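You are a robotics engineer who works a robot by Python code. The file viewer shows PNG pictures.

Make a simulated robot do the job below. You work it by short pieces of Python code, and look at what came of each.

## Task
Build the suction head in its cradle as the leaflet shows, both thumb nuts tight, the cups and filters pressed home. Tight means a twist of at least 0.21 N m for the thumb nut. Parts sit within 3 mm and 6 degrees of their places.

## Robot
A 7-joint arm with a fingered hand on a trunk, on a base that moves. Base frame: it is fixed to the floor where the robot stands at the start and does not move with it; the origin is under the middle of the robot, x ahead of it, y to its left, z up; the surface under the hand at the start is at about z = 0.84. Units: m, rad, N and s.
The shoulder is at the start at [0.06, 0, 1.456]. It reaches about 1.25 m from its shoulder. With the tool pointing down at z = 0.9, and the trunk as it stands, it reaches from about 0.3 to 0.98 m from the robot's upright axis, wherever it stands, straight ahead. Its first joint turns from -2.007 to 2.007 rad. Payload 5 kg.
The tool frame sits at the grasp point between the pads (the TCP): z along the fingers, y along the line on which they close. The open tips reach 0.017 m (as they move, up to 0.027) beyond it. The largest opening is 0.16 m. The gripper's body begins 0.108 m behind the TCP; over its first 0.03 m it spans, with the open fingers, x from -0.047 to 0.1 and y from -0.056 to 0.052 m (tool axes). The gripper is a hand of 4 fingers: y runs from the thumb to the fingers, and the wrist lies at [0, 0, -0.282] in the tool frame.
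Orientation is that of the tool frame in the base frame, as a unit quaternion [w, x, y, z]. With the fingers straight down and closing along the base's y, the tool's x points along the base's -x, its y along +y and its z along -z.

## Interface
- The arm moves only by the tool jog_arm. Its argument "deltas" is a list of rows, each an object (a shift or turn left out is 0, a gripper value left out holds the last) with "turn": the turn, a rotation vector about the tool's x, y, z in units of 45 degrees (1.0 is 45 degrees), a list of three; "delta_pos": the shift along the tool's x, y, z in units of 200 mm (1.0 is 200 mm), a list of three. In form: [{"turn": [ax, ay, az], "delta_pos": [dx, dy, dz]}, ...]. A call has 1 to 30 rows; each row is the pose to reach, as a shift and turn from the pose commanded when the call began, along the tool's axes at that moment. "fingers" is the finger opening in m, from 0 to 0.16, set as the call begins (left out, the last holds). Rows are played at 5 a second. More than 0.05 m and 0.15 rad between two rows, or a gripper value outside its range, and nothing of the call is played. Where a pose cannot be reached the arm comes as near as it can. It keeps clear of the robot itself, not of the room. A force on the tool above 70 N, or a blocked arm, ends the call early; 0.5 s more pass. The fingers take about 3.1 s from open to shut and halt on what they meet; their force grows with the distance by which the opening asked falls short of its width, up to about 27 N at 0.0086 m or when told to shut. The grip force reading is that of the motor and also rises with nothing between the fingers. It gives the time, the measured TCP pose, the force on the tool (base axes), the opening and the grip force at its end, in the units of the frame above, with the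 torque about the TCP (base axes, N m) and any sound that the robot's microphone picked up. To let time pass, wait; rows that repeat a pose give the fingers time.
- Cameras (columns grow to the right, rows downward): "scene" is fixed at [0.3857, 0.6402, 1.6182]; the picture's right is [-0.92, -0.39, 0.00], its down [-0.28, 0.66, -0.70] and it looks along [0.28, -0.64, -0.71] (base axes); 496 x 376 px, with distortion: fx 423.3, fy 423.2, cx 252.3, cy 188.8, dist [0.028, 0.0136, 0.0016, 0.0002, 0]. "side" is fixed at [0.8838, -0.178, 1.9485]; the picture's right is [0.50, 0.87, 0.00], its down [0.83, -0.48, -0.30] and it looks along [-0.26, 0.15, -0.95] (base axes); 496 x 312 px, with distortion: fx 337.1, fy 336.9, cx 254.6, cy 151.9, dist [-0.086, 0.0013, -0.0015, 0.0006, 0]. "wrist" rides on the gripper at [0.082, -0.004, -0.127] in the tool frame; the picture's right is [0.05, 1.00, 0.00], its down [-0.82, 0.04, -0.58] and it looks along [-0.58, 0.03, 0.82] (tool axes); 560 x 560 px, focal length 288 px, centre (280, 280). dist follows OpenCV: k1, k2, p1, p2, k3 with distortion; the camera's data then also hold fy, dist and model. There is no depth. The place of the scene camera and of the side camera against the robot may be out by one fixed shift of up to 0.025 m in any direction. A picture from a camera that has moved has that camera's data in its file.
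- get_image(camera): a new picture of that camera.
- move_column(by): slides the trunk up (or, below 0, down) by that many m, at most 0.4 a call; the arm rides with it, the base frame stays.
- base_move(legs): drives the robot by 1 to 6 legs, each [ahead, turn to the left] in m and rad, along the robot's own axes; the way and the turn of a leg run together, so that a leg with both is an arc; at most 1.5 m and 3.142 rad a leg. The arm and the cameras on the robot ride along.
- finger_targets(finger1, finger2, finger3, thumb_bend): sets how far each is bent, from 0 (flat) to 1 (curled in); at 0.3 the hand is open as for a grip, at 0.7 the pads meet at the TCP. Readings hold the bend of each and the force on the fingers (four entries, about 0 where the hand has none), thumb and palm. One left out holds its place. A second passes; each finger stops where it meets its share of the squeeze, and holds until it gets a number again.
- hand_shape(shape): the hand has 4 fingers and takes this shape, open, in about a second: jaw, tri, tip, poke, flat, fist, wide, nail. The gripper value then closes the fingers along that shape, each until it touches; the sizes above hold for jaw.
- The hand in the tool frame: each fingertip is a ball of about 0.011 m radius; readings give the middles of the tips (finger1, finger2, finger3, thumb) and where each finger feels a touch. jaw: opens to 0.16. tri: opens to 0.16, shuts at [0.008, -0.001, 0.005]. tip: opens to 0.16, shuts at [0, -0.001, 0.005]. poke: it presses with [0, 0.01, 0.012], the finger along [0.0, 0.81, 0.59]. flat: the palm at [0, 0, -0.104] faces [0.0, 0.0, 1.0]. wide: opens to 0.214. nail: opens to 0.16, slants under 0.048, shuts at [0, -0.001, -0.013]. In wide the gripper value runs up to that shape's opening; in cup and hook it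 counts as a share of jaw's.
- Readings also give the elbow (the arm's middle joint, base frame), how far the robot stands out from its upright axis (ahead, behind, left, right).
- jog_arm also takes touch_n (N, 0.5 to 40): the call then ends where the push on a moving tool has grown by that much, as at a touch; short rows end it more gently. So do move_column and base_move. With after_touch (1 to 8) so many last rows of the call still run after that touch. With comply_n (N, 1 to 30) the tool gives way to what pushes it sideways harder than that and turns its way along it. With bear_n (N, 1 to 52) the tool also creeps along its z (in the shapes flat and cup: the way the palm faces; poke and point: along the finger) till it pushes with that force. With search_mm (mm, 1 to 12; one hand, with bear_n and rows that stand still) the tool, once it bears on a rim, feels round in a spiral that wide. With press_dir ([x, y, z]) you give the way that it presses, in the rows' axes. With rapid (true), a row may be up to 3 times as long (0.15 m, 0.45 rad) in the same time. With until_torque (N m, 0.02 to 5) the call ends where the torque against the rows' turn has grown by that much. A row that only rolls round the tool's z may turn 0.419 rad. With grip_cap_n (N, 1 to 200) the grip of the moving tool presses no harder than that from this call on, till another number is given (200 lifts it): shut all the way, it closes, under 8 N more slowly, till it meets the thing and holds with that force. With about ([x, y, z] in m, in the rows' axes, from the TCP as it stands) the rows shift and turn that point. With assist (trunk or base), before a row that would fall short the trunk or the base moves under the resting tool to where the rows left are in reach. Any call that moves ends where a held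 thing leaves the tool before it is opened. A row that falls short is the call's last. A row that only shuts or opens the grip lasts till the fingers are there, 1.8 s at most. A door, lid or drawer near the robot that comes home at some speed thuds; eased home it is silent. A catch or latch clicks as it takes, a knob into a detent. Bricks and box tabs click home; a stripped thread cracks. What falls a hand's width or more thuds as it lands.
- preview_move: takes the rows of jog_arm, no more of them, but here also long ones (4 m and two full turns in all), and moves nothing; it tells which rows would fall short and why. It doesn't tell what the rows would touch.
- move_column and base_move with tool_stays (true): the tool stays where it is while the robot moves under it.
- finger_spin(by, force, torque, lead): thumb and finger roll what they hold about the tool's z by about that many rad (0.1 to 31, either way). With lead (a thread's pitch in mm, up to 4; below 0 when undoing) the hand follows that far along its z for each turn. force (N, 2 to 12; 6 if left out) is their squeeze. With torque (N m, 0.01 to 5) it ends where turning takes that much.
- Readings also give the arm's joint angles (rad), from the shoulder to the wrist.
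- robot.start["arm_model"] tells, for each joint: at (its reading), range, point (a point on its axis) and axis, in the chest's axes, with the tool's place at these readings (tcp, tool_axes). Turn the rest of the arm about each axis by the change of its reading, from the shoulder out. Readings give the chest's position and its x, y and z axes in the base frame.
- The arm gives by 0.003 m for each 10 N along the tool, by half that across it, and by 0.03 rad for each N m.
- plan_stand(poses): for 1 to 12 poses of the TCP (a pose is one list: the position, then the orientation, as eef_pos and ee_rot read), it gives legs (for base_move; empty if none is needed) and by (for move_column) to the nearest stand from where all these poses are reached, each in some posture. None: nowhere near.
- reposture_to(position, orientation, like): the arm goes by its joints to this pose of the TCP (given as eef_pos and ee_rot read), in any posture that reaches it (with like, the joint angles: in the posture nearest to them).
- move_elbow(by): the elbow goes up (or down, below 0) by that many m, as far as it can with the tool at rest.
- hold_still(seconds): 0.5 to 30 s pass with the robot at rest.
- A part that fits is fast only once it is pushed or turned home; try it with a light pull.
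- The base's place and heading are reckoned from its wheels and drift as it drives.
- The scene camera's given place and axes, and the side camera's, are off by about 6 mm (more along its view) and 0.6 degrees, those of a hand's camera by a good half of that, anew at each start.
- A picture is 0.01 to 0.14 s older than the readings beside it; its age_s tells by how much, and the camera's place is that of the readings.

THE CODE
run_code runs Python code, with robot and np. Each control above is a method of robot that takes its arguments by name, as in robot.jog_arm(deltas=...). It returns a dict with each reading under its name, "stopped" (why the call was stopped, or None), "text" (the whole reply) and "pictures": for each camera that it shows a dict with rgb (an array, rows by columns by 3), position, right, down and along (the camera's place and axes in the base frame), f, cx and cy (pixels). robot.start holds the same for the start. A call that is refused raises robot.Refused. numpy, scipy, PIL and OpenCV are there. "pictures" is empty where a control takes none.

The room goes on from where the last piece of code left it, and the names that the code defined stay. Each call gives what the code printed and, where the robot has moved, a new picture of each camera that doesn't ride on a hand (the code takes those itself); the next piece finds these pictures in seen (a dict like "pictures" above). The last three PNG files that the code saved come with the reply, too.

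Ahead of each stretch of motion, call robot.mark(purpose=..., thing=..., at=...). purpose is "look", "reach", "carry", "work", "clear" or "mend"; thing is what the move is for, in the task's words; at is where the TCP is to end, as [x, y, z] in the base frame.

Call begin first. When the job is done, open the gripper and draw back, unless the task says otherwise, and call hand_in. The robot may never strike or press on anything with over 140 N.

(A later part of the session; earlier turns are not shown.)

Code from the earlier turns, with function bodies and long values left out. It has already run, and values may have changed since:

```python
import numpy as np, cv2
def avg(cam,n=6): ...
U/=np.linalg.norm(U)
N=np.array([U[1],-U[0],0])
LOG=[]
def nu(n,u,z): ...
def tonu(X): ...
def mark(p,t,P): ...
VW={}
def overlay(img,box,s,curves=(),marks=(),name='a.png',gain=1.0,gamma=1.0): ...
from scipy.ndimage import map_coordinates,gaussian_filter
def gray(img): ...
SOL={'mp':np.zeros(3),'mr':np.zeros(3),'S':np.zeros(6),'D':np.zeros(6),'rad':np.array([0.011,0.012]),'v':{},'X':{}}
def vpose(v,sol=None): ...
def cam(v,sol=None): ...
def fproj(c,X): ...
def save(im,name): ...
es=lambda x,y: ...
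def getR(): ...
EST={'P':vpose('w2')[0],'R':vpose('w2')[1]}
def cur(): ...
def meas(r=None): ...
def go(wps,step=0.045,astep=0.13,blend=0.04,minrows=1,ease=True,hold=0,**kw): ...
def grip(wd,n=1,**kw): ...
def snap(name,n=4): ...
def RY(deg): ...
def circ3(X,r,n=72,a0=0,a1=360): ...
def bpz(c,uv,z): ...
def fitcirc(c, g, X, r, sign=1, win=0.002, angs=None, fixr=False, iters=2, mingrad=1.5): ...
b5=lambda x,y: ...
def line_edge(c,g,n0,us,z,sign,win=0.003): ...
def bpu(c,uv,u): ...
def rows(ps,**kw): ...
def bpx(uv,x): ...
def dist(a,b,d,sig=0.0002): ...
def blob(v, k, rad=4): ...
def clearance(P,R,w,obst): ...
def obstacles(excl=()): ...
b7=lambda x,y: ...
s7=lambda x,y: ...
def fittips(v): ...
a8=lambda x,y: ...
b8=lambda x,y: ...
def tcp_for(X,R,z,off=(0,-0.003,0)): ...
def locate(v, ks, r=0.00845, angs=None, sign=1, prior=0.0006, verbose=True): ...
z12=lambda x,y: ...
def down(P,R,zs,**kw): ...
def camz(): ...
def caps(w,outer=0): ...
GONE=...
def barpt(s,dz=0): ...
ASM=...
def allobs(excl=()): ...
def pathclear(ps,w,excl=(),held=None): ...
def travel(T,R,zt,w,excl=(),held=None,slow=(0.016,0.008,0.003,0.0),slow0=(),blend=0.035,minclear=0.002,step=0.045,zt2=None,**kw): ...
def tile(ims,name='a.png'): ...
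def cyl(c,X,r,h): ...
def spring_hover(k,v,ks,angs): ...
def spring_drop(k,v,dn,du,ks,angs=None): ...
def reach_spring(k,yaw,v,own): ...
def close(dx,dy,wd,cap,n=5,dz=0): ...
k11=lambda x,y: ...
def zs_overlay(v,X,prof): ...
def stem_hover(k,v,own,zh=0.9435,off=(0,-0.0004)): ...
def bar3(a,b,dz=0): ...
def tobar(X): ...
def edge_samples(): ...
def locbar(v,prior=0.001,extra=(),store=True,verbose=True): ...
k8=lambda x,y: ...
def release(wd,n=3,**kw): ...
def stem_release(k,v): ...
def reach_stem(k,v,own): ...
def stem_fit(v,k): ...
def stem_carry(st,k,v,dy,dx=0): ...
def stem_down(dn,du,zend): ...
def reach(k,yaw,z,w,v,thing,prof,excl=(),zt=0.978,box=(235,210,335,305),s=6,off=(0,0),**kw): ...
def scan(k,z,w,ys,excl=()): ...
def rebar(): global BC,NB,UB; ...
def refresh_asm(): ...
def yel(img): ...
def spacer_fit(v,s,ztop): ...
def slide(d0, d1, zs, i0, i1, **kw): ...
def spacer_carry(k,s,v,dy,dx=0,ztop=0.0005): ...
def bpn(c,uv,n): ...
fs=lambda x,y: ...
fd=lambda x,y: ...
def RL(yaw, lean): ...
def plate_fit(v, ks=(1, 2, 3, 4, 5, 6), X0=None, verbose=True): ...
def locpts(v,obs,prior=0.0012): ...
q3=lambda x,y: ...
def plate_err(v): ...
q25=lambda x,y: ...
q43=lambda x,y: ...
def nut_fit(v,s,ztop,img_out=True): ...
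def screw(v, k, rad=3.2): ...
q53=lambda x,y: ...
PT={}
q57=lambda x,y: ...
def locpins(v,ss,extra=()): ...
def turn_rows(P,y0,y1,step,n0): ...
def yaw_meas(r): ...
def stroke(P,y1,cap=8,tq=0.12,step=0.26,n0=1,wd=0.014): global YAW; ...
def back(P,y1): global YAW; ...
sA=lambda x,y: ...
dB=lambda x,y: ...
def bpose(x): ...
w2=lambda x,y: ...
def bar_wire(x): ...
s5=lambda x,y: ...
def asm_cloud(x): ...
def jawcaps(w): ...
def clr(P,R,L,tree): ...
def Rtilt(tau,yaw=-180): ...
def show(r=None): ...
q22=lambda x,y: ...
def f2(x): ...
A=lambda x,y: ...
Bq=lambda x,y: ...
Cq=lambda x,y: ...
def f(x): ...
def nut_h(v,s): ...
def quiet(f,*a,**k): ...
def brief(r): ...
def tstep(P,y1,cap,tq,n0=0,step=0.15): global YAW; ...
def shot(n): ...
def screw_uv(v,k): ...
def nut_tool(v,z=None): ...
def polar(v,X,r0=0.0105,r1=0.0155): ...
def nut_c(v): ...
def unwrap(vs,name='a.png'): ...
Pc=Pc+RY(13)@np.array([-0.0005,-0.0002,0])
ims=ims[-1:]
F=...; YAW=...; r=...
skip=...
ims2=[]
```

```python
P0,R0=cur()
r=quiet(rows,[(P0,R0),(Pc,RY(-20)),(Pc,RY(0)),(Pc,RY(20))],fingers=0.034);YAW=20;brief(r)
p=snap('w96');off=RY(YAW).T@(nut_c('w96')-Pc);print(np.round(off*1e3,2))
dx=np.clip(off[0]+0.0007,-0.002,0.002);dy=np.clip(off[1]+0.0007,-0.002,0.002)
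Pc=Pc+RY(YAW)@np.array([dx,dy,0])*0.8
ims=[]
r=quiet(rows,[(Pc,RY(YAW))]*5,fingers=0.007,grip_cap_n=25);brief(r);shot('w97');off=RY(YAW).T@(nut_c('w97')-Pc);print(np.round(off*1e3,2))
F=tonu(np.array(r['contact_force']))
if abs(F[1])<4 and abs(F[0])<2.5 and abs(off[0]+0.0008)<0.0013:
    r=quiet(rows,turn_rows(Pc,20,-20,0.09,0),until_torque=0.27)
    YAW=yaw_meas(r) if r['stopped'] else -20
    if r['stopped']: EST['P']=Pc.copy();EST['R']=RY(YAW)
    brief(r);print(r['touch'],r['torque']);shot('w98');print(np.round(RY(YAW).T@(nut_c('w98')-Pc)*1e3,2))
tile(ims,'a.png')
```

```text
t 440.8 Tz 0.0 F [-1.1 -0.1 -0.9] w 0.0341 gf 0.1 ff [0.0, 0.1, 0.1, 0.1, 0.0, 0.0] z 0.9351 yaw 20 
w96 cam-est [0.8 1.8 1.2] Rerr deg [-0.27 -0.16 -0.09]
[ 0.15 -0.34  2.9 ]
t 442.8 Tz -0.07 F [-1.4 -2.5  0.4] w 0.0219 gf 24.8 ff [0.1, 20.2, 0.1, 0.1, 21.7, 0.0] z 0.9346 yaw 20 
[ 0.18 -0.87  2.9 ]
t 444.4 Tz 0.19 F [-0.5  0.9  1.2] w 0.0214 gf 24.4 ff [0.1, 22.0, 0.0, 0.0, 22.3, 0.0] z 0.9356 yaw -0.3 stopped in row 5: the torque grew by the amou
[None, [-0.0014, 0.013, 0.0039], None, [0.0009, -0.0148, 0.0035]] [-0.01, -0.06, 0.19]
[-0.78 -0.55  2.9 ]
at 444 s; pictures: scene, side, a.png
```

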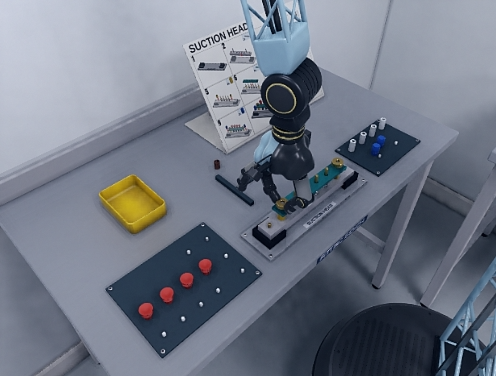

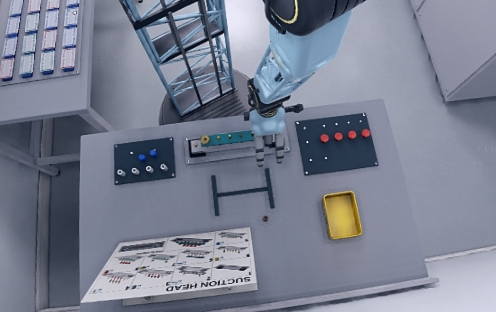

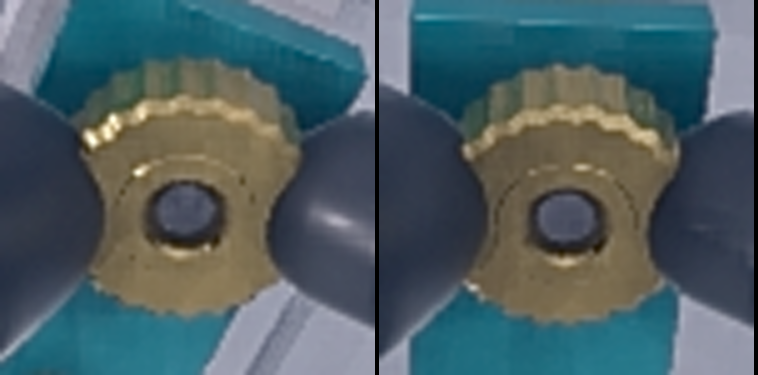

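```python
def phase(v):
    SOL['v'][v]=np.zeros(6);P,R=vpose(v);X=nut_c(v);c=cam(v);g=gray(VW[v]['rgb'])
    ya=np.arctan2(*tonu(R[:,0])[[1,0]]);out=[]
    for a0,r0,r1,dz in((0,0.0125,0.0142,0),(np.pi,0.0128,0.0142,0)):
        an=ya+a0+np.radians(np.arange(-37.5,37.5,0.5));rs=np.arange(r0-0.001,r1+0.001,0.0001)
        Q=X+rs[:,None,None]*(np.cos(an)[None,:,None]*N+np.sin(an)[None,:,None]*U)
        uv=fproj(c,Q.reshape(-1,3));I=map_coordinates(g,[uv[:,1],uv[:,0]],order=3).reshape(len(rs),-1)
        I0=I.mean(1,keepdims=True);dI=np.gradient(I0,axis=0)
        d=-((I-I0)*dI).sum(0)/(dI**2).sum();d-=np.polyval(np.polyfit(an-an.mean(),d,2),an-an.mean())
        z=(d*np.exp(24j*an)).mean();out.append((round(np.degrees(np.angle(z))/24,1),round(abs(z),2)))
    return out
print([(v,phase(v)) for v in ('w83','w84','w85','w86','w87','w88','w89','w90','w91','w92','w93','w94','w95','w96','w97','w98')])
for i,y in enumerate((-7,-14,-21)):
    r=quiet(rows,turn_rows(Pc,YAW,y,0.07,0),until_torque=0.2)
    YAW=yaw_meas(r) if r['stopped'] else y
    if r['stopped']: EST['P']=Pc.copy();EST['R']=RY(YAW)
    brief(r);v='w%d'%(99+i);shot(v);off=RY(YAW).T@(nut_c(v)-Pc);print(np.round(off*1e3,2),phase(v),r['torque'])
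    F=tonu(np.array(r['contact_force']))
    if r['stopped'] or r['torque'][2]>0.3 or abs(F[1])>5 or abs(F[0])>2.8 or abs(off[0]+0.0008)>0.0018: break
tile(ims[1:],'a.png')
```

```text
[('w83', [(np.float64(-2.9), np.float64(1.41)), (np.float64(-1.5), np.float64(0.98))]), ('w84', [(np.float64(-6.3), np.float64(1.47)), (np.float64(7.2), np.float64(2.34))]), ('w85', [(np.float64(5.0), np.float64(1.88)), (np.float64(-2.6), np.float64(2.09))]), ('w86', [(np.float64(-1.5), np.float64(1.47)), (np.float64(-1.1), np.float64(2.81))]), ('w87', [(np.float64(-0.7), np.float64(1.67)), (np.float64(1.4), np.float64(1.59))]), ('w88', [(np.float64(1.8), np.float64(1.62)), (np.float64(2.3), np.float64(5.17))]), ('w89', [(np.float64(-2.1), np.float64(1.42)), (np.float64(-2.7), np.float64(1.78))]), ('w90', [(np.float64(-3.5), np.float64(1.34)), (np.float64(-4.6), np.float64(2.43))]), ('w91', [(np.float64(-2.1), np.float64(1.61)), (np.float64(-3.1), np.float64(4.07))]), ('w92', [(np.float64(-2.4), np.float64(1.49)), (np.float64(-2.0), np.float64(1.77))]), ('w93', [(np.float64(-3.8), np.float64(1.47)), (np.float64(-3.4), np.float64(1.53))]), ('w94', [(np.float64(4.4), np.float64(1.42)), (np.float64(4.8), np.float64(1.42))]), ('w95', [(np.float64(-3.9), np.float64(1.33)), (np.float64(4.3), np.float64(2.14))]), ('w96', [(np.float64(-6.8), np.float64(1.5)), (np.float64(7.3), np.float64(1.15))]), ('w97', [(np.float64(-5.9), np.float64(1.7)), (np.float64(-4.9), np.float64(1.55))]), ('w98', [(np.float64(7.1), np.float64(1.59)), (np.float64(5.1), np.float64(2.32))])]
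t 445.1 Tz 0.3 F [-0.6  0.4  0.1] w 0.0214 gf 25.4 ff [0.0, 23.2, 0.1, 0.1, 24.2, 0.0] z 0.9357 yaw -7 
[-0.75 -0.53  2.9 ] [(np.float64(3.0), np.float64(1.51)), (np.float64(2.7), np.float64(2.45))] [0.0, -0.01, 0.3]
t 445.9 Tz 0.26 F [-0.5  1.9  0.5] w 0.0214 gf 25.2 ff [0.1, 23.6, 0.0, 0.1, 22.9, 0.0] z 0.9357 yaw -14 
[-1.34 -0.27  2.9 ] [(np.float64(-1.5), np.float64(1.49)), (np.float64(-3.6), np.float64(0.23))] [-0.04, -0.03, 0.26]
t 446.7 Tz 0.11 F [ 2.2  8.3 -0.3] w 0.0211 gf 25.0 ff [0.1, 22.3, 0.1, 0.0, 22.4, 0.1] z 0.9347 yaw -21 
[-3.9  -0.41  2.9 ] [(np.float64(-1.7), np.float64(1.51)), (np.float64(-2.3), np.float64(1.27))] [-0.01, -0.08, 0.11]
at 447 s; pictures: scene, side, a.png
```

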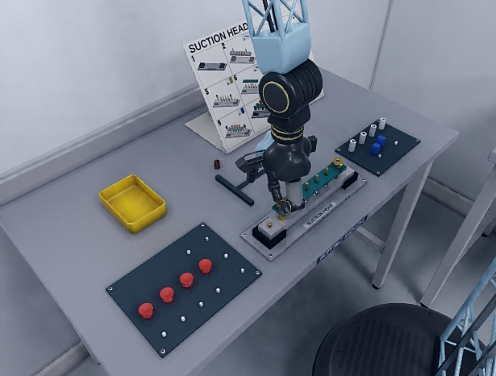

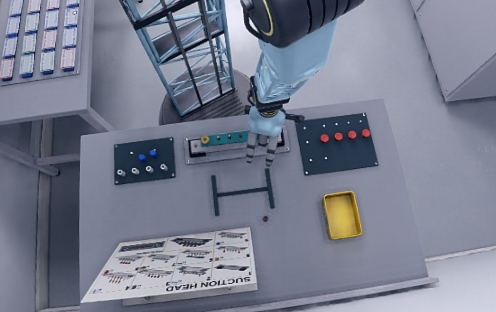

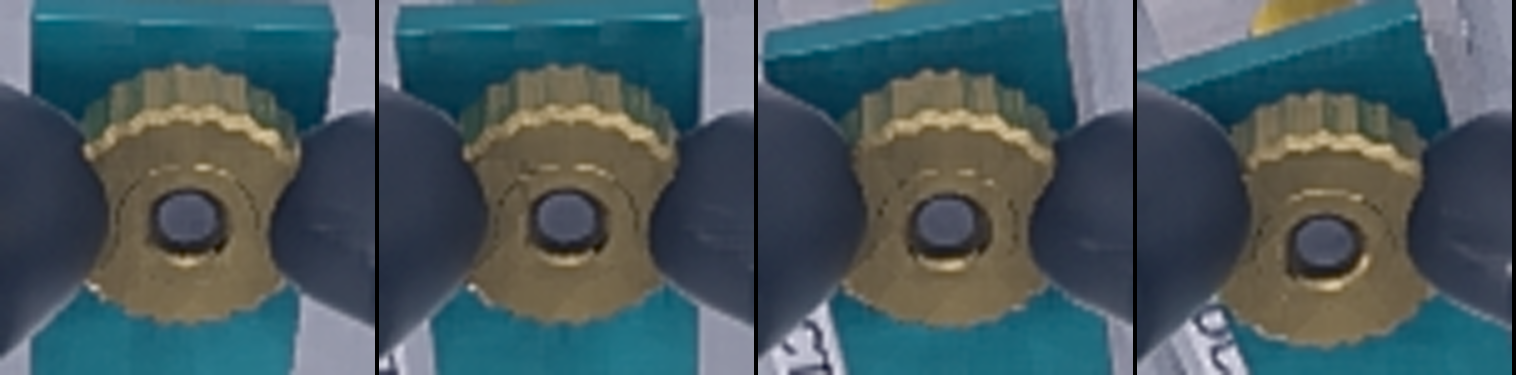

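```python
P0,R0=cur();mark('clear','thumb nut',P0+[0,0,0.03])
r=quiet(rows,[(P0,R0)],fingers=0.036);brief(r)
H1=bar3(0,-0.0965);R=RY(17);T=tcp_for(H1,R,0.9352,(-0.0007,-0.0007))
mark('mend','thumb nut (first one, check its twist)',T)
r=travel(T,R,0.972,0.036,excl=['studL','studR','spL','spR']+[k for k in ASM if k.startswith('plate')],slow=(0.016,0.008,0.003,0.0),slow0=(0.004,0.012),blend=0.015)
Pc=T.copy();YAW=17
p=snap('w102');off=RY(YAW).T@(nut_c('w102')-Pc);print(np.round(off*1e3,2),phase('w102'),phase('w63'))
c=cam('w102')
im=overlay(VW['w102']['rgb'],(130,60,430,360),3,[fproj(c,bar_wire(np.zeros(6)))],marks=[fproj(c,X)[0] for k,X in SOL['X'].items() if k.startswith(('cr_','tA'))],name='b.png',gamma=0.8)
```

```text
t 449.0 Tz -0.02 F [0.4 0.5 0.2] w 0.0375 gf 0.0 ff [0.1, 0.0, 0.0, 0.0, 0.1, 0.0] z 0.9348 yaw -21 
rows 12 clear (np.float64(0.02565204043728306), 'P1', 0, 7)
t 451.9 est [0.5144 0.0628 0.9352] eef-est [-1.   1.5 -1.1] F [-0.4  0.3  0.2] T [-0.02 -0.03  0.01] w 0.0373 gf 0.1 ff [0.1, 0.0, 0.1, 0.0, 0.0, 0.1]
   > stops so far: 1
w102 cam-est [-0.7  0.3 -1.1] Rerr deg [-0.05 -0.3  -0.44]
[-0.81  1.34  2.9 ] [(np.float64(2.2), np.float64(1.56)), (np.float64(0.6), np.float64(0.87))] [(np.float64(-7.2), np.float64(1.56)), (np.float64(-5.6), np.float64(0.5))]
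at 452 s; pictures: scene, side, b.png
```

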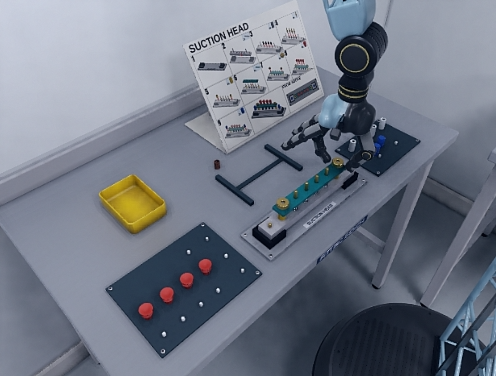

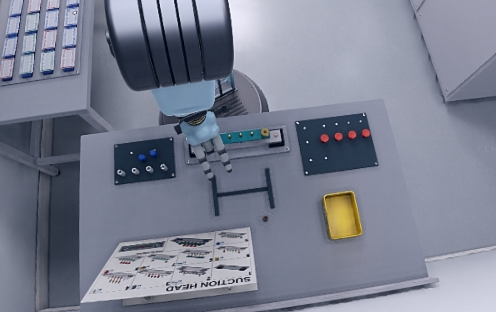

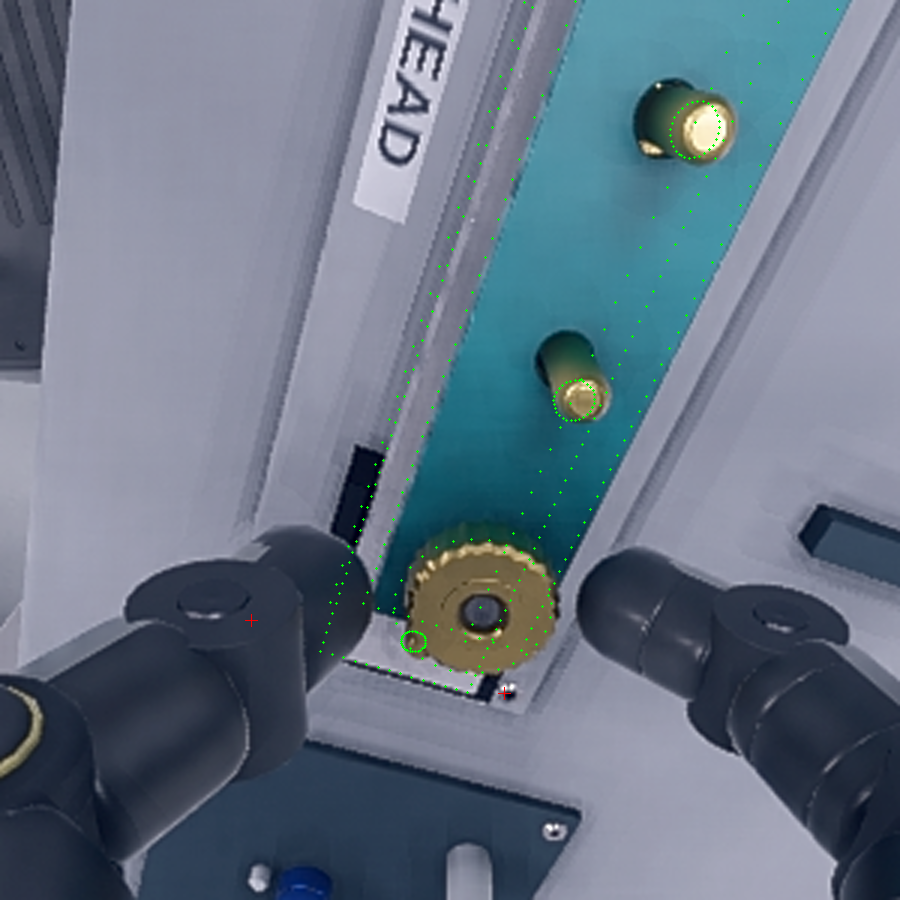

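```python
mark('work','thumb nut',Pc)
Pc=Pc+RY(YAW)@np.array([0.0,0.0018,0])
ims=[]
r=quiet(rows,[(Pc,RY(YAW))]*5,fingers=0.007,grip_cap_n=25);brief(r);shot('w103');off=RY(YAW).T@(nut_c('w103')-Pc);print(np.round(off*1e3,2),phase('w103'))
F=tonu(np.array(r['contact_force']))
if abs(F[1])<4 and abs(F[0])<2.8 and abs(off[0]+0.0008)<0.0014:
  for i,y in enumerate((2,-6,-14)):
    r=quiet(rows,turn_rows(Pc,YAW,y,0.08,0),until_torque=0.38 if i==0 else 0.2)
    YAW=yaw_meas(r) if r['stopped'] else y
    if r['stopped']: EST['P']=Pc.copy();EST['R']=RY(YAW)
    brief(r);v='w%d'%(104+i);shot(v);off=RY(YAW).T@(nut_c(v)-Pc);print(np.round(off*1e3,2),phase(v),r['torque'])
    F=tonu(np.array(r['contact_force']))
    if r['stopped'] or r['torque'][2]>0.27 or abs(F[1])>5 or abs(F[0])>2.8 or abs(off[0]+0.0008)>0.0018: break
tile(ims,'a.png')
```

```text
t 453.4 Tz 0.01 F [-1.6  0.2  0.3] w 0.0224 gf 25.2 ff [0.0, 19.7, 0.0, 0.1, 21.2, 0.1] z 0.9337 yaw 17 
[-1.04 -0.05  2.9 ] [(np.float64(2.6), np.float64(1.56)), (np.float64(-1.9), np.float64(0.92))]
t 454.6 Tz 0.29 F [-1.6 -1.  -0.1] w 0.0224 gf 25.4 ff [0.1, 22.0, 0.0, 0.0, 23.5, 0.1] z 0.9342 yaw 2 
[-0.87 -0.12  2.9 ] [(np.float64(-3.3), np.float64(1.52)), (np.float64(-4.4), np.float64(1.33))] [-0.02, -0.02, 0.29]
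at 455 s; pictures: scene, side, a.png
```

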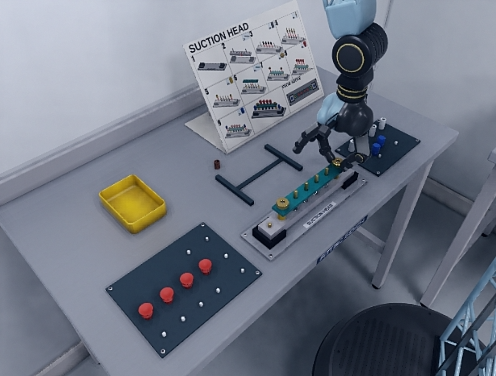

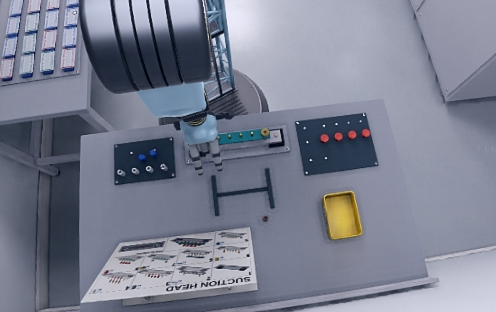

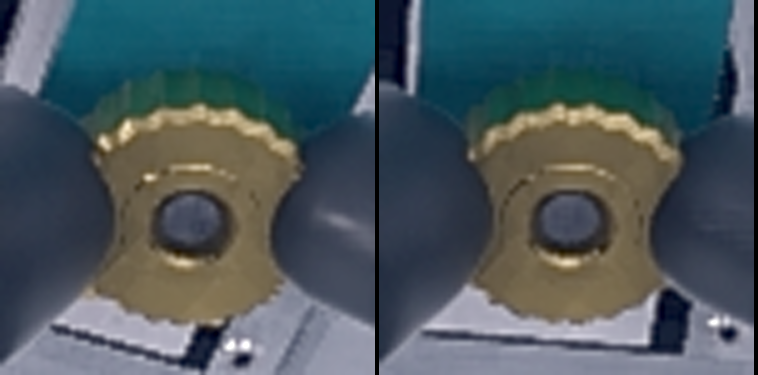

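```python
for k in ('cup1','cup2','cup3','cup4'): scan(k,0.867,0.036,[-30,-20,-10,0,10,20,30])
print({k:(tonu(v[0]).round(4).tolist(),v[1]) for k,v in obstacles([]).items() if k.startswith(('peg','cup','f'))})
# best stored views of the leaflet
sc_=[]
for v in VW:
    try:
        c=cam(v);q=fproj(c,np.array([SOL['X']['lfBL'],SOL['X']['lfTL'],SOL['X']['lfBR']]))
        if (SOL['X']['lfBL']-c['position'])@c['along']>0.05 and q[:2].min()>0 and q[:2].max()<560: sc_.append((v,round(np.linalg.norm(q[0]-q[1]))))
    except Exception as e: pass
print(sc_)
sc=avg('scene',12)
a=overlay(sc['rgb'],(195,25,330,155),8,[],name='a.png',gamma=1.0)
```

```text
cup1 -30:11.6(peg3,2) -20:8.9(peg3,2) -10:8.1(peg3,2) 0:9.3(peg3,2) 10:12.3(peg3,2) 20:16.5(peg3,2) 30:17.0(cup2,0)
cup2 -30:13.3(peg4,2) -20:10.0(peg4,2) -10:8.4(peg4,2) 0:8.8(peg4,2) 10:11.1(peg4,2) 20:14.8(peg4,2) 30:16.1(cup1,2)
cup3 -30:15.6(peg5,2) -20:11.7(peg5,2) -10:9.2(peg5,2) 0:8.6(peg5,2) 10:10.1(peg5,2) 20:13.2(peg5,2) 30:16.1(cup4,0)
cup4 -30:17.6(cup3,0) -20:13.9(peg6,2) -10:10.8(peg6,2) 0:9.4(peg6,2) 10:10.0(peg6,2) 20:12.5(peg6,2) 30:15.2(cup3,2)
{'cup1': ([0.5422, 0.4542, 0.8739], 0.0135), 'cup2': ([0.5425, 0.5022, 0.874], 0.0135), 'cup3': ([0.5429, 0.5503, 0.8739], 0.0135), 'cup4': ([0.5442, 0.5978, 0.874], 0.0135), 'f1': ([0.5154, -0.1225, 0.8755], 0.011), 'f2': ([0.5245, -0.1601, 0.8756], 0.011), 'peg0': ([0.6051, 0.3966, 0.853], 0.0035), 'peg1': ([0.5406, 0.3964, 0.853], 0.0035), 'peg2': ([0.4889, 0.3964, 0.853], 0.0035), 'peg3': ([0.4901, 0.4643, 0.853], 0.0035), 'peg4': ([0.4896, 0.5085, 0.853], 0.0035), 'peg5': ([0.4893, 0.5522, 0.853], 0.0035), 'peg6': ([0.4897, 0.5959, 0.853], 0.0035), 'peg7': ([0.6048, 0.4482, 0.853], 0.0035)}
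[('w0', 216), ('w1', 241)]
at 455 s; pictures: a.png
```

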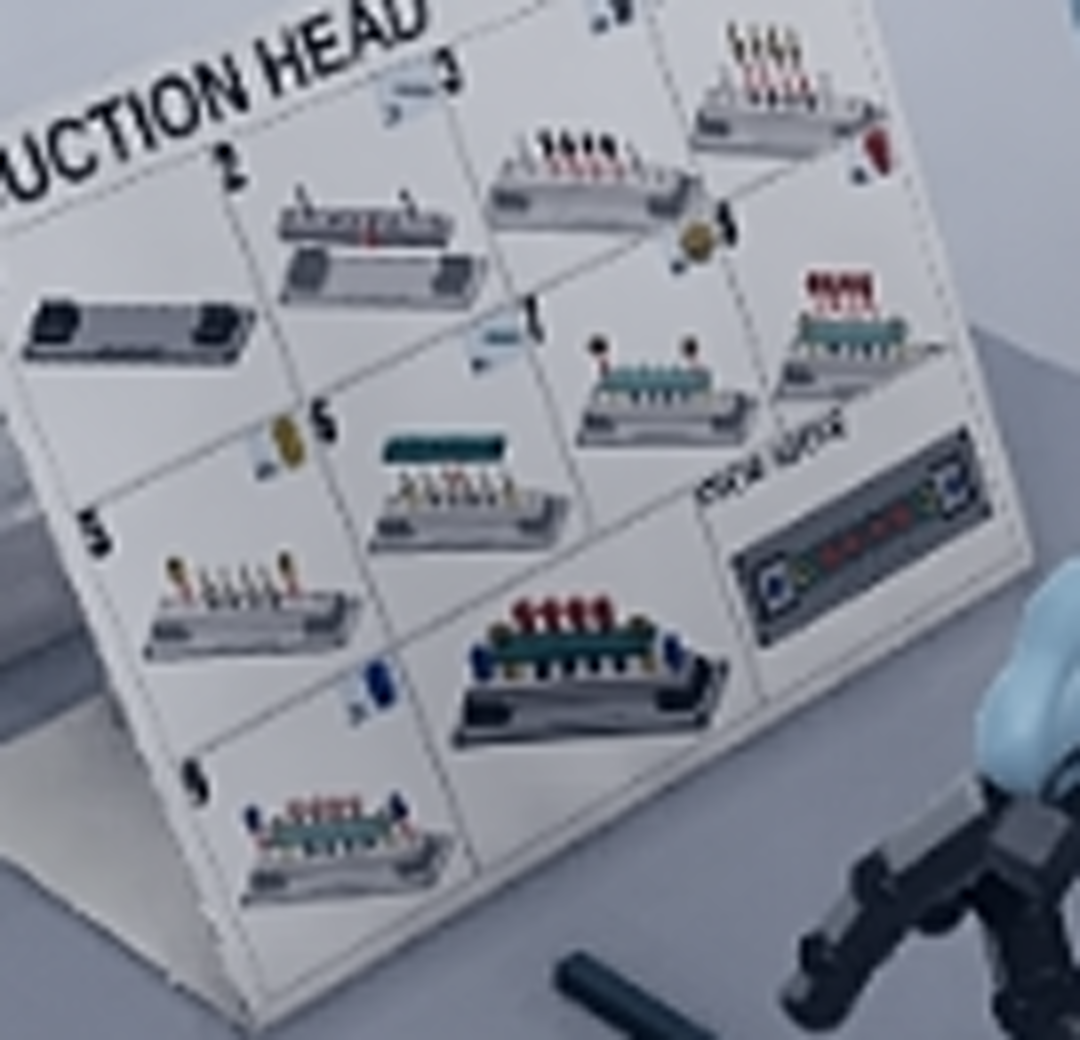

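```python
BL,TL,BR=SOL['X']['lfBL'],SOL['X']['lfTL'],SOL['X']['lfBR']
def rect(v,s0,s1,t0,t1,ppm=5000):
    c=cam(v);ex=BR-BL;ey=TL-BL
    W=int(np.linalg.norm(ex)*(s1-s0)*ppm);Hh=int(np.linalg.norm(ey)*(t1-t0)*ppm)
    S,Tt=np.meshgrid(np.linspace(s0,s1,W),np.linspace(t1,t0,Hh));Q=BL+S[...,None]*ex+Tt[...,None]*ey
    uv=fproj(c,Q.reshape(-1,3)).reshape(Hh,W,2).astype(np.float32)
    return cv2.remap(VW[v]['rgb'],uv[...,0],uv[...,1],cv2.INTER_CUBIC)
def best(s0,s1,t0,t1):
    o=[]
    for v in VW:
        c=cam(v);Q=np.array([BL+s*(BR-BL)+t*(TL-BL) for s,t in((s0,t0),(s1,t0),(s1,t1),(s0,t1))])
        if ((Q-c['position'])@c['along']).min()<0.04: continue
        q=fproj(c,Q)
        if q.min()<0 or q.max()>560: continue
        im=rect(v,s0,s1,t0,t1,500)
        if (im.mean(2)>150).mean()>0.5: o.append((round(cv2.contourArea(q.astype(np.float32))),v))
    return sorted(o)[::-1][:5]
b1=best(0.02,0.25,0.04,0.22);b2=best(0.28,0.6,0.04,0.25);print(b1,b2)
tile([rect(b1[0][1],0.0,0.27,0.0,0.32),rect(b2[0][1],0.25,0.63,0.0,0.32)],'a.png')
if len(b1)>1 and len(b2)>1: tile([rect(b1[1][1],0.0,0.27,0.0,0.32),rect(b2[1][1],0.25,0.63,0.0,0.32)],'b.png')
```

```text
[(2797, 'w78'), (1998, 'w1'), (1608, 'w0')] [(4229, 'w1'), (3266, 'w0')]
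at 455 s; pictures: a.png, b.png
```

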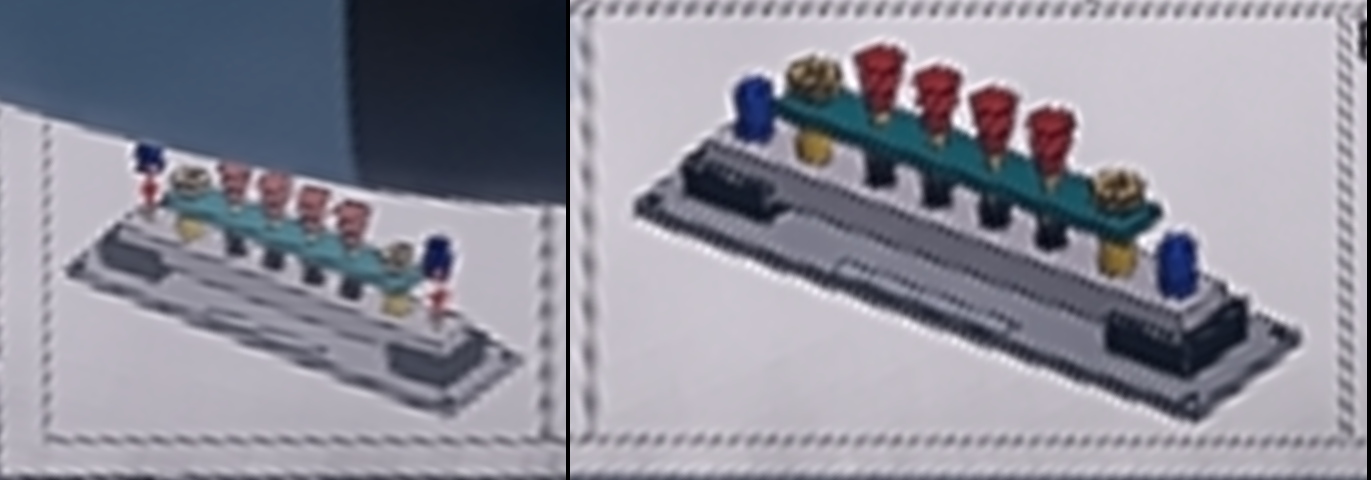

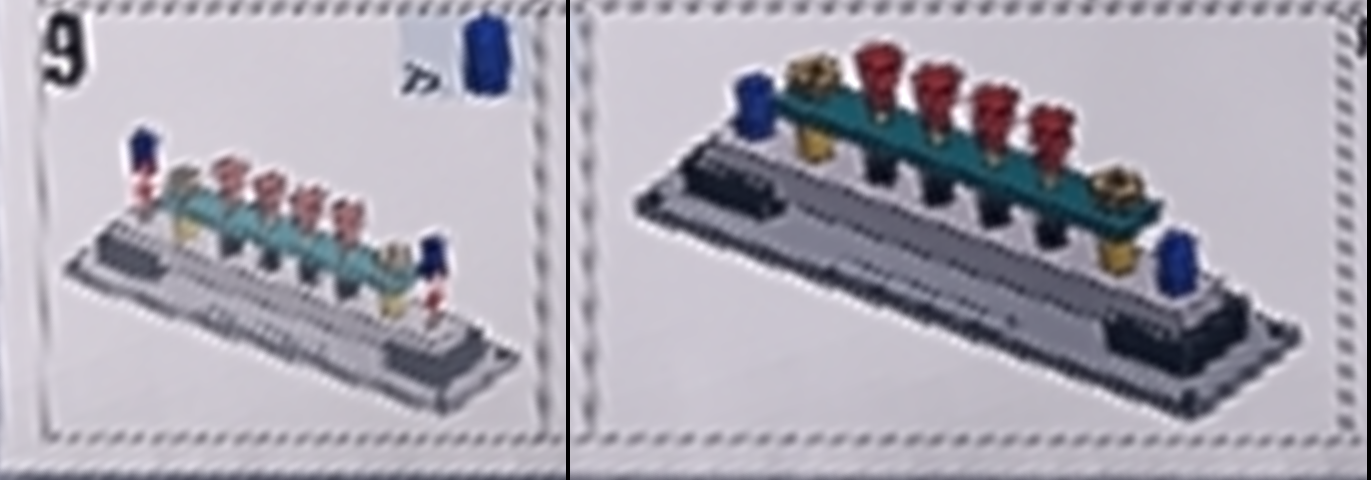

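```python
P0,R0=cur();mark('clear','thumb nut',P0+[0,0,0.03])
r=quiet(rows,[(P0,R0)],fingers=0.036);brief(r)
ASM['nutR']=(bar3(0,-0.096,0.051),0.0145);ASM['nutL']=(bar3(0,0.096,0.051),0.0145)
CUP=[(0.874,0.013),(0.865,0.0107),(0.859,0.0107),(0.846,0.007)]
low=['studL','studR','spL','spR','nutR']+[k for k in ASM if k.startswith('plate')]
im=reach('cup1',0,0.867,0.036,'w105','cup',CUP,excl=low,zt=0.975,box=(235,205,340,315),s=8,off=(0,-0.0008),slow0=(0.004,0.012))
save(im,'a.png')
c=cam('w105');X=SOL['X']['cup1'];g=VW['w105']['rgb'].astype(np.float32)
red=g[...,0]-0.5*(g[...,1]+g[...,2])
Xf,r_,E,e=fitcirc(c,gray(VW['w105']['rgb']),X,0.013,-1,0.002,iters=3);print(np.round(RY(0).T@(Xf-EST['P'])*1e3,2),r_,e)
```

```text
t 456.1 Tz 0.03 F [0.4 0.5 0.8] w 0.0371 gf 0.2 ff [0.1, 0.1, 0.0, 0.0, 0.0, 0.0] z 0.9352 yaw 2 
rows 16 clear (np.float64(0.009953659089063911), 'peg3', 2, 15)
t 459.7 est [0.543  0.4542 0.867 ] eef-est [ 0.1  2.3 -1.4] F [-0.2  0.5 -0.2] T [-0.01 -0.03  0.  ] w 0.0369 gf 0.1 ff [0.0, 0.1, 0.0, 0.0, 0.0, 0.0]
   > stops so far: 1
w105 cam-est [1.2 0.1 0.1] Rerr deg [-0.35 -0.17 -0.55]
[ 0.58 -1.09 -6.95] 0.013165358820278403 0.04971609789844716
at 460 s; pictures: scene, side, a.png
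```

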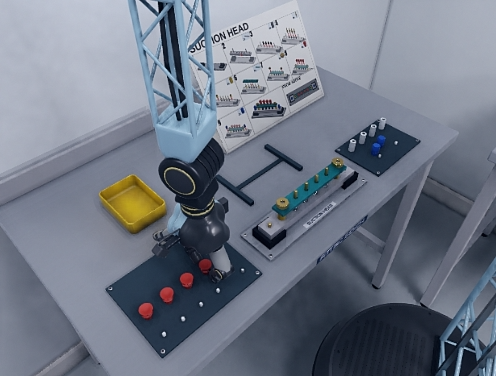

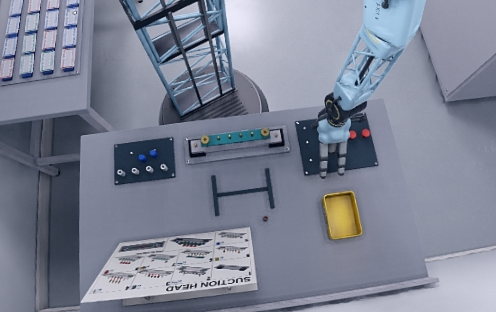

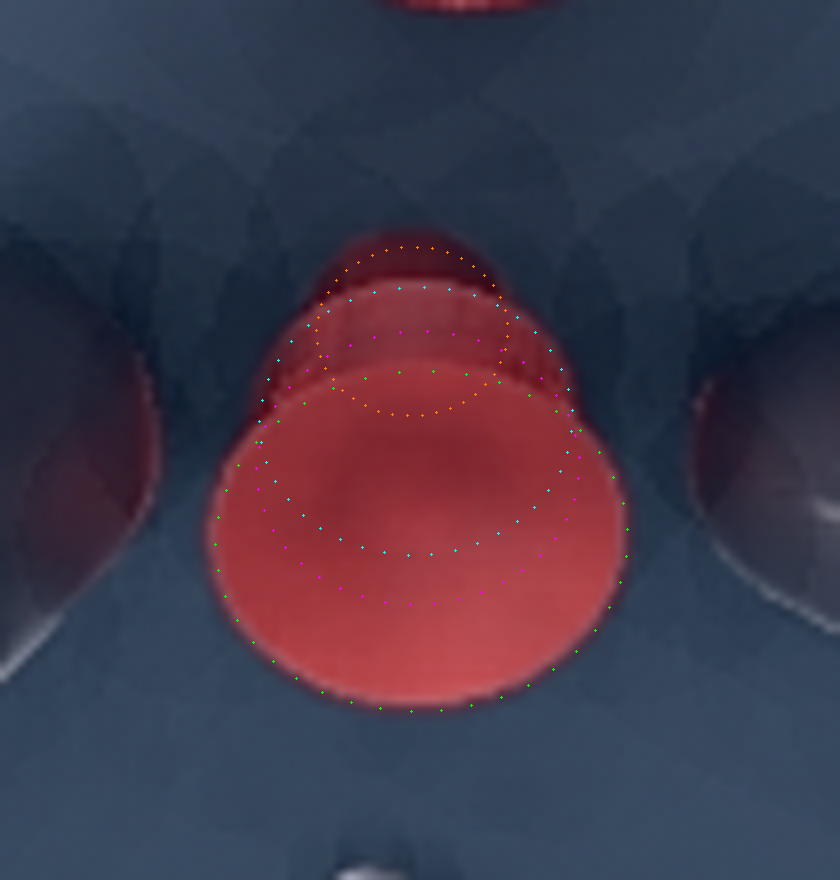

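```python
r=close(0.0006,-0.0003,0.008,12,n=5)
print(np.array(r['fingertips'])[[1,3]].round(4).tolist())
GONE.add('cup1')
def cup_fit(v,zt=-0.007):
    c=cam(v);P,R=vpose(v);im=VW[v]['rgb'].astype(np.float32);red=im[...,0]-0.5*(im[...,1]+im[...,2])
    X=P+R@np.array([0,-0.0008,zt]);X,r_,E,e=fitcirc(c,im[...,0],X,0.013,-1,0.0025,iters=4)
    return X,r_,e
p=quiet(snap,'w106');X,r_,e=cup_fit('w106');print(np.round(RY(0).T@(X-EST['P'])*1e3,2),r_,e)
im0=overlay(p['rgb'],(235,205,340,315),6,[],name=None,gamma=0.8)
if r['gripper_force']>6 and r['gripper_width']>0.012:
    H=bar3(0,-0.054);R=RY(0);T=tcp_for(H,R,0.965,(0,-0.0008))
    mark('carry','cup',T)
    r=travel(T,R,0.983,0.018,excl=['P1'],held=(0.008,0.023),slow=(0.008,0.003,0.0),slow0=(0.003,0.009,0.02),blend=0.022)
    p=snap('w107');X,r_,e=cup_fit('w107');print(np.round(R.T@(X-EST['P'])*1e3,2),r_,e)
    c=cam('w107')
    im=overlay(p['rgb'],(235,205,340,315),6,[],name=None,gamma=0.8);tile([im0,im],'a.png')
    im=overlay(p['rgb'],(170,20,410,340),3,[fproj(c,bar_wire(np.zeros(6)))],marks=[fproj(c,X)[0] for k,X in SOL['X'].items() if k.startswith(('cr_','tB'))],name='b.png',gamma=0.8)
```

```text
t 461.9 est [0.5427 0.4548 0.867 ] eef-est [ 0.3  1.8 -1.6] F [-0.1 -0.1 -0.2] T [-0.01 -0.03  0.  ] w 0.02 gf 12.0 ff [0.0, 8.6, 0.0, 0.1, 8.9, 0.0]
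   > mean force: [-0.08, 0.03, 0.25]
   > touch: [-, [0.0021, 0.0097, 0.0042], -, [0.002, -0.0115, 0.0024]]
   > stops so far: 1
[[0.0, 0.0173, 0.0044], [0.0002, -0.0213, 0.003]]
[-0.2   0.17 -7.  ] 0.013406037727304138 0.09340918622348804
rows 15 clear (np.float64(0.01741885997057569), 'peg3', 2, 0)
t 465.4 est [0.515  0.1044 0.965 ] eef-est [-1.7  1.6 -0.1] F [ 0.3  0.2 -0.9] T [-0.02 -0.04 -0.02] w 0.02 gf 11.9 ff [0.1, 8.5, 0.0, 0.1, 8.7, 0.1]
   > touch: [-, [0.0016, 0.0103, 0.0052], -, [0.0018, -0.011, 0.002]]
   > stops so far: 1
w107 cam-est [-1.8  0.8  0.7] Rerr deg [-0.32 -0.34 -0.58]
[-0.67  0.26 -7.  ] 0.013742726659810509 0.2520235872073891
at 465 s; pictures: scene, side, a.png, b.png
```

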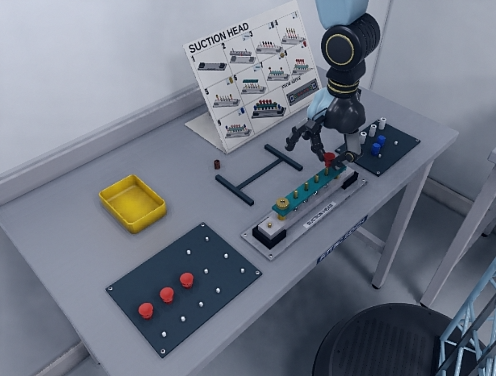

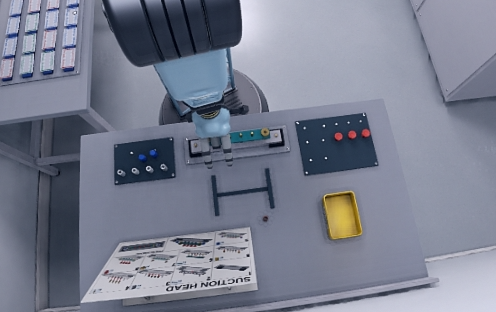

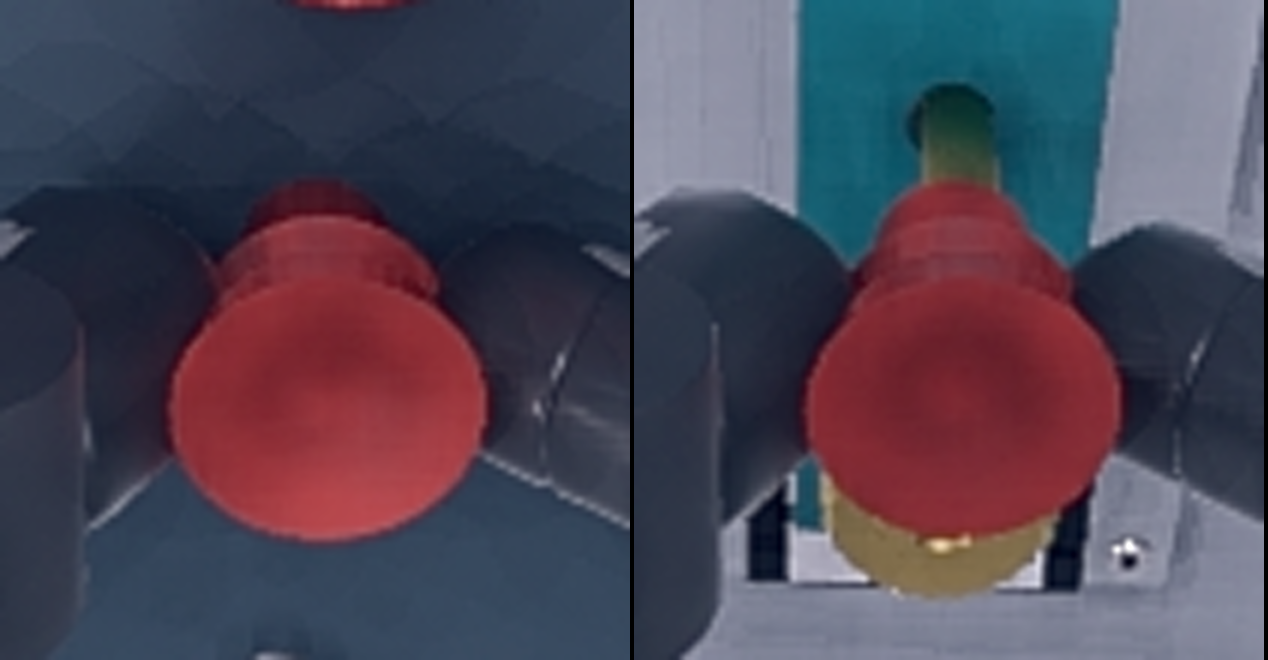

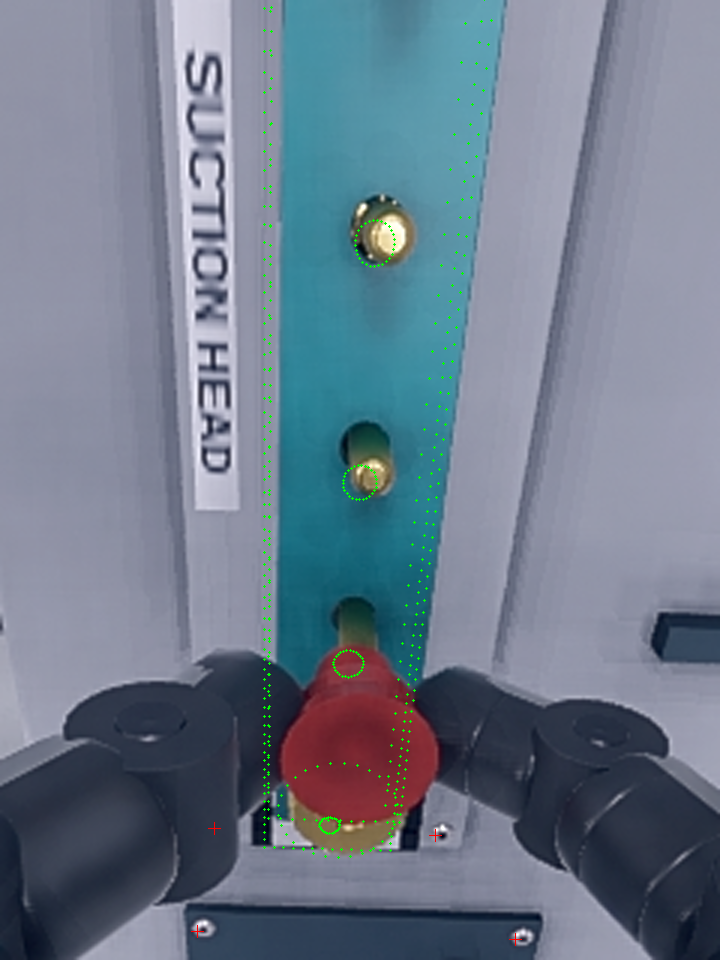

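```python
def redch(v):
    im=VW[v]['rgb'].astype(np.float32);return im[...,0]-im[...,1]
def cup_pose(v,ztop,rn=None,hh=0.029,show=True):
    c=cam(v);P,R=vpose(v);g=redch(v);ya=np.degrees(np.arctan2(*tonu(R[:,0])[[1,0]]))
    X=P+R@np.array([0.0005,-0.0005,ztop])
    # lip: far half against the background, near edge from brightness
    X1,r1,E,e=fitcirc(c,g,X,0.013,-1,0.0025,angs=ya+np.arange(80,281,4),iters=4)
    B=P+R@np.array([0.0005,-0.0005,ztop+hh])
    X2,r2,E2,e2=fitcirc(c,g,B,rn or 0.007,-1,0.0025,angs=ya+np.arange(-68,69,4),fixr=rn is not None,iters=4,mingrad=0.8)
    if show: print(v,'lip',np.round(R.T@(X1-P)*1e3,2),round(r1*1e3,2),round(e,2),'neck',np.round(R.T@(X2-P)*1e3,2),round(r2*1e3,2),round(e2,2),len(E2))
    return X1,X2,E,E2
for v in ('w105','w106','w107'):
    SOL['v'][v]=np.zeros(6)
    cup_pose(v,-0.0085);X1,X2,E,E2=cup_pose(v,-0.0085,0.007)
c=cam('w107');g=gray(VW['w107']['rgb'])
for s_ in (-0.018,0.018):
    X,r_,E_,e=fitcirc(c,g,PT[s_]+nu(0.002,0.0008,0),0.0026,-1,0.0012,iters=4);print(s_,np.round(tonu(X-PT[s_])*1e3,2),round(r_*1e3,2),round(e,2))
    X,r_,E_,e=fitcirc(c,redch('w107'),PT[s_]+nu(0.002,0.0008,-0.002),0.004,-1,0.0012,angs=np.r_[np.arange(-60,30,5),np.arange(150,300,5)],iters=4);print('   ',np.round(tonu(X-PT[s_])*1e3,2),round(r_*1e3,2),round(e,2))
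a=overlay(VW['w107']['rgb'],(265,75,325,300),5,[fproj(c,E),(fproj(c,E2),1)],name=None,gamma=0.8)
b=overlay(VW['w107']['rgb'],(265,210,315,260),16,[(fproj(c,E2),1)],name=None,gamma=0.8)
tile([a,b],'a.png')
```

```text
w105 lip [ 1.51 -1.16 -8.51] 12.97 0.05 neck [ 1.66 -1.24 20.49] 7.03 0.05 35
w105 lip [ 1.51 -1.16 -8.51] 12.97 0.05 neck [ 1.69 -1.24 20.49] 7.0 0.05 35
w106 lip [ 0.63  0.08 -8.5 ] 13.16 0.05 neck [ 1.3  -0.46 20.5 ] 6.73 0.06 35
w106 lip [ 0.63  0.08 -8.5 ] 13.16 0.05 neck [ 0.99 -0.45 20.5 ] 7.0 0.05 35
w107 lip [ 0.89  0.22 -8.5 ] 13.17 0.05 neck [ 0.6   0.02 20.5 ] 7.44 0.05 35
w107 lip [ 0.89  0.22 -8.5 ] 13.17 0.05 neck [ 1.15  0.02 20.5 ] 7.0 0.1 35
-0.018 [1.84 1.25 0.  ] 2.54 0.1
    [ 2.3   1.11 -2.  ] 4.09 0.08
0.018 [2.42 1.03 0.  ] 2.17 0.06
    [ 2.74  0.82 -2.  ] 3.6 0.05
at 465 s; pictures: a.png
```

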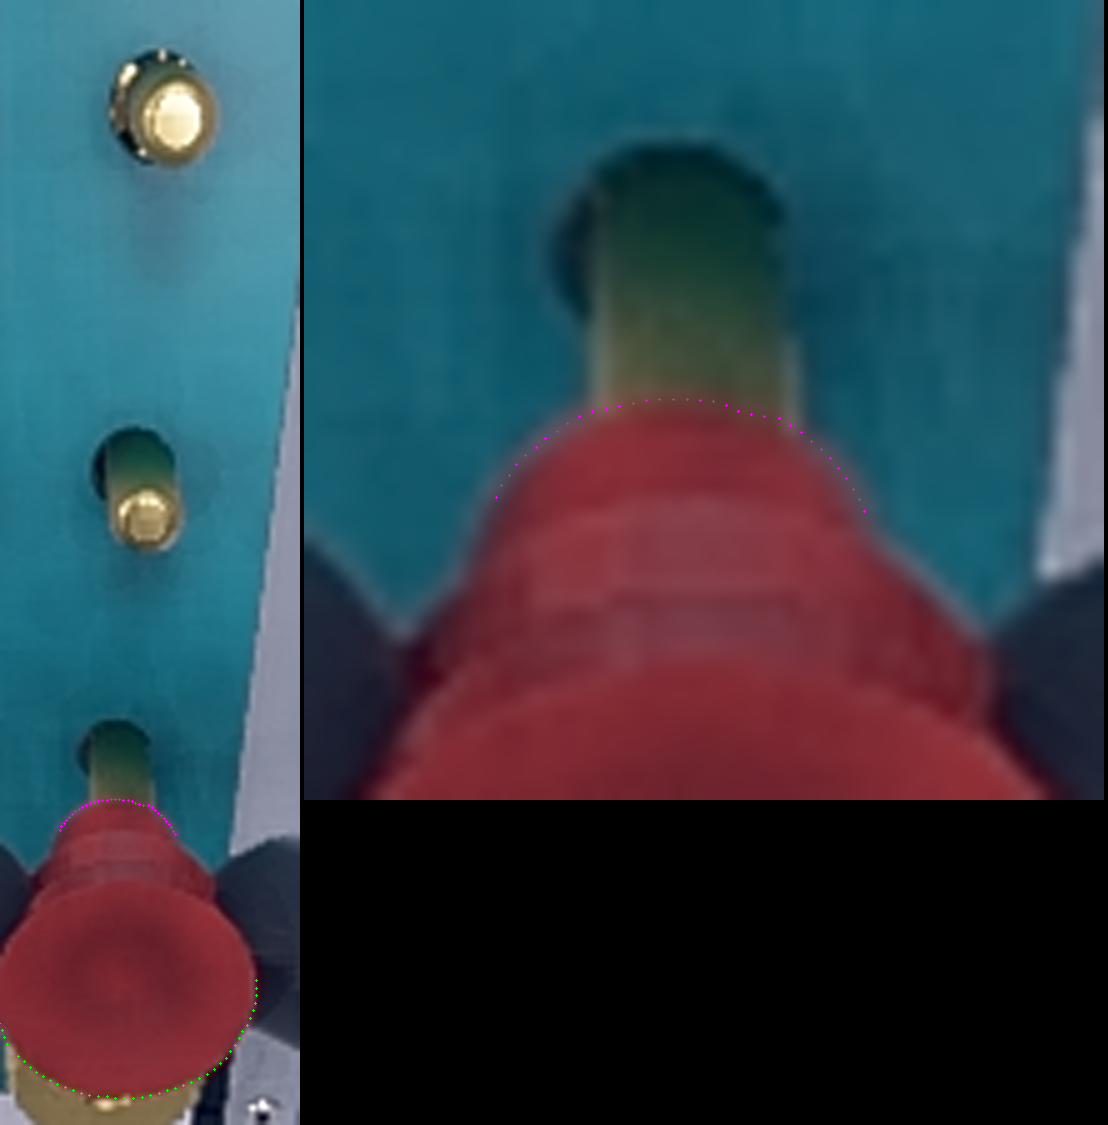

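```python
c=cam('w107');uv=np.array([265+(695-304+.5)/16-.5,210+400.5/16-.5])
for z in (0.926,0.930,0.934): print(z,np.round(tonu(bpz(c,uv,z)[0]-PT[-0.054])*1e3,2))
print('neck',np.round(tonu(X2-PT[-0.054])*1e3,2))
P0,R0=cur();Pq=P0+nu(0.0005,0.0001,0)
mark('carry','cup',np.r_[Pq[:2],0.948])
r=down(Pq,R0,[0.963,0.961]+list(np.arange(0.9595,0.9444,-0.0015)),touch_n=3)
print(r['stopped'],r['eef_pos'][2])
p=snap('w108');cup_pose('w108',-0.0085,0.007)
a=overlay(p['rgb'],(255,120,335,310),5,[],name='a.png',gamma=0.8)
```

```text
0.926 [  2.3   -1.38 -11.4 ]
0.93 [ 2.06  0.63 -7.4 ]
0.934 [ 1.81  2.64 -3.4 ]
neck [0.81 1.09 7.1 ]
t 468.7 est [0.5138 0.1063 0.9458] eef-est [0. 0. 0.] F [-0.8 -0.9  2.6] T [ 0.01 -0.01  0.  ] w 0.0201 gf 11.8 ff [0.0, 9.2, 0.0, 0.0, 10.3, 0.0]
   > touch: [-, [0.0017, 0.0106, 0.0023], -, [0.0018, -0.0115, 0.0029]]
   > heard: snap
   > stops so far: 1
   > stopped in row 13: the force on the tool changed by as much as was asked; the commanded pose now lies on the row's line, as far along as the tool got
stopped in row 13: the force on the tool changed by as much as was asked; the commanded pose now lies on the row's line, as far along as the tool got 0.9458
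w108 cam-est [-0.8  0.6  0.4] Rerr deg [-0.35 -0.2  -0.57]
w108 lip [ 0.55  0.21 -8.5 ] 13.2 0.05 neck [ 0.87  0.04 20.5 ] 7.0 0.1 35
at 469 s; pictures: scene, side, a.png
```

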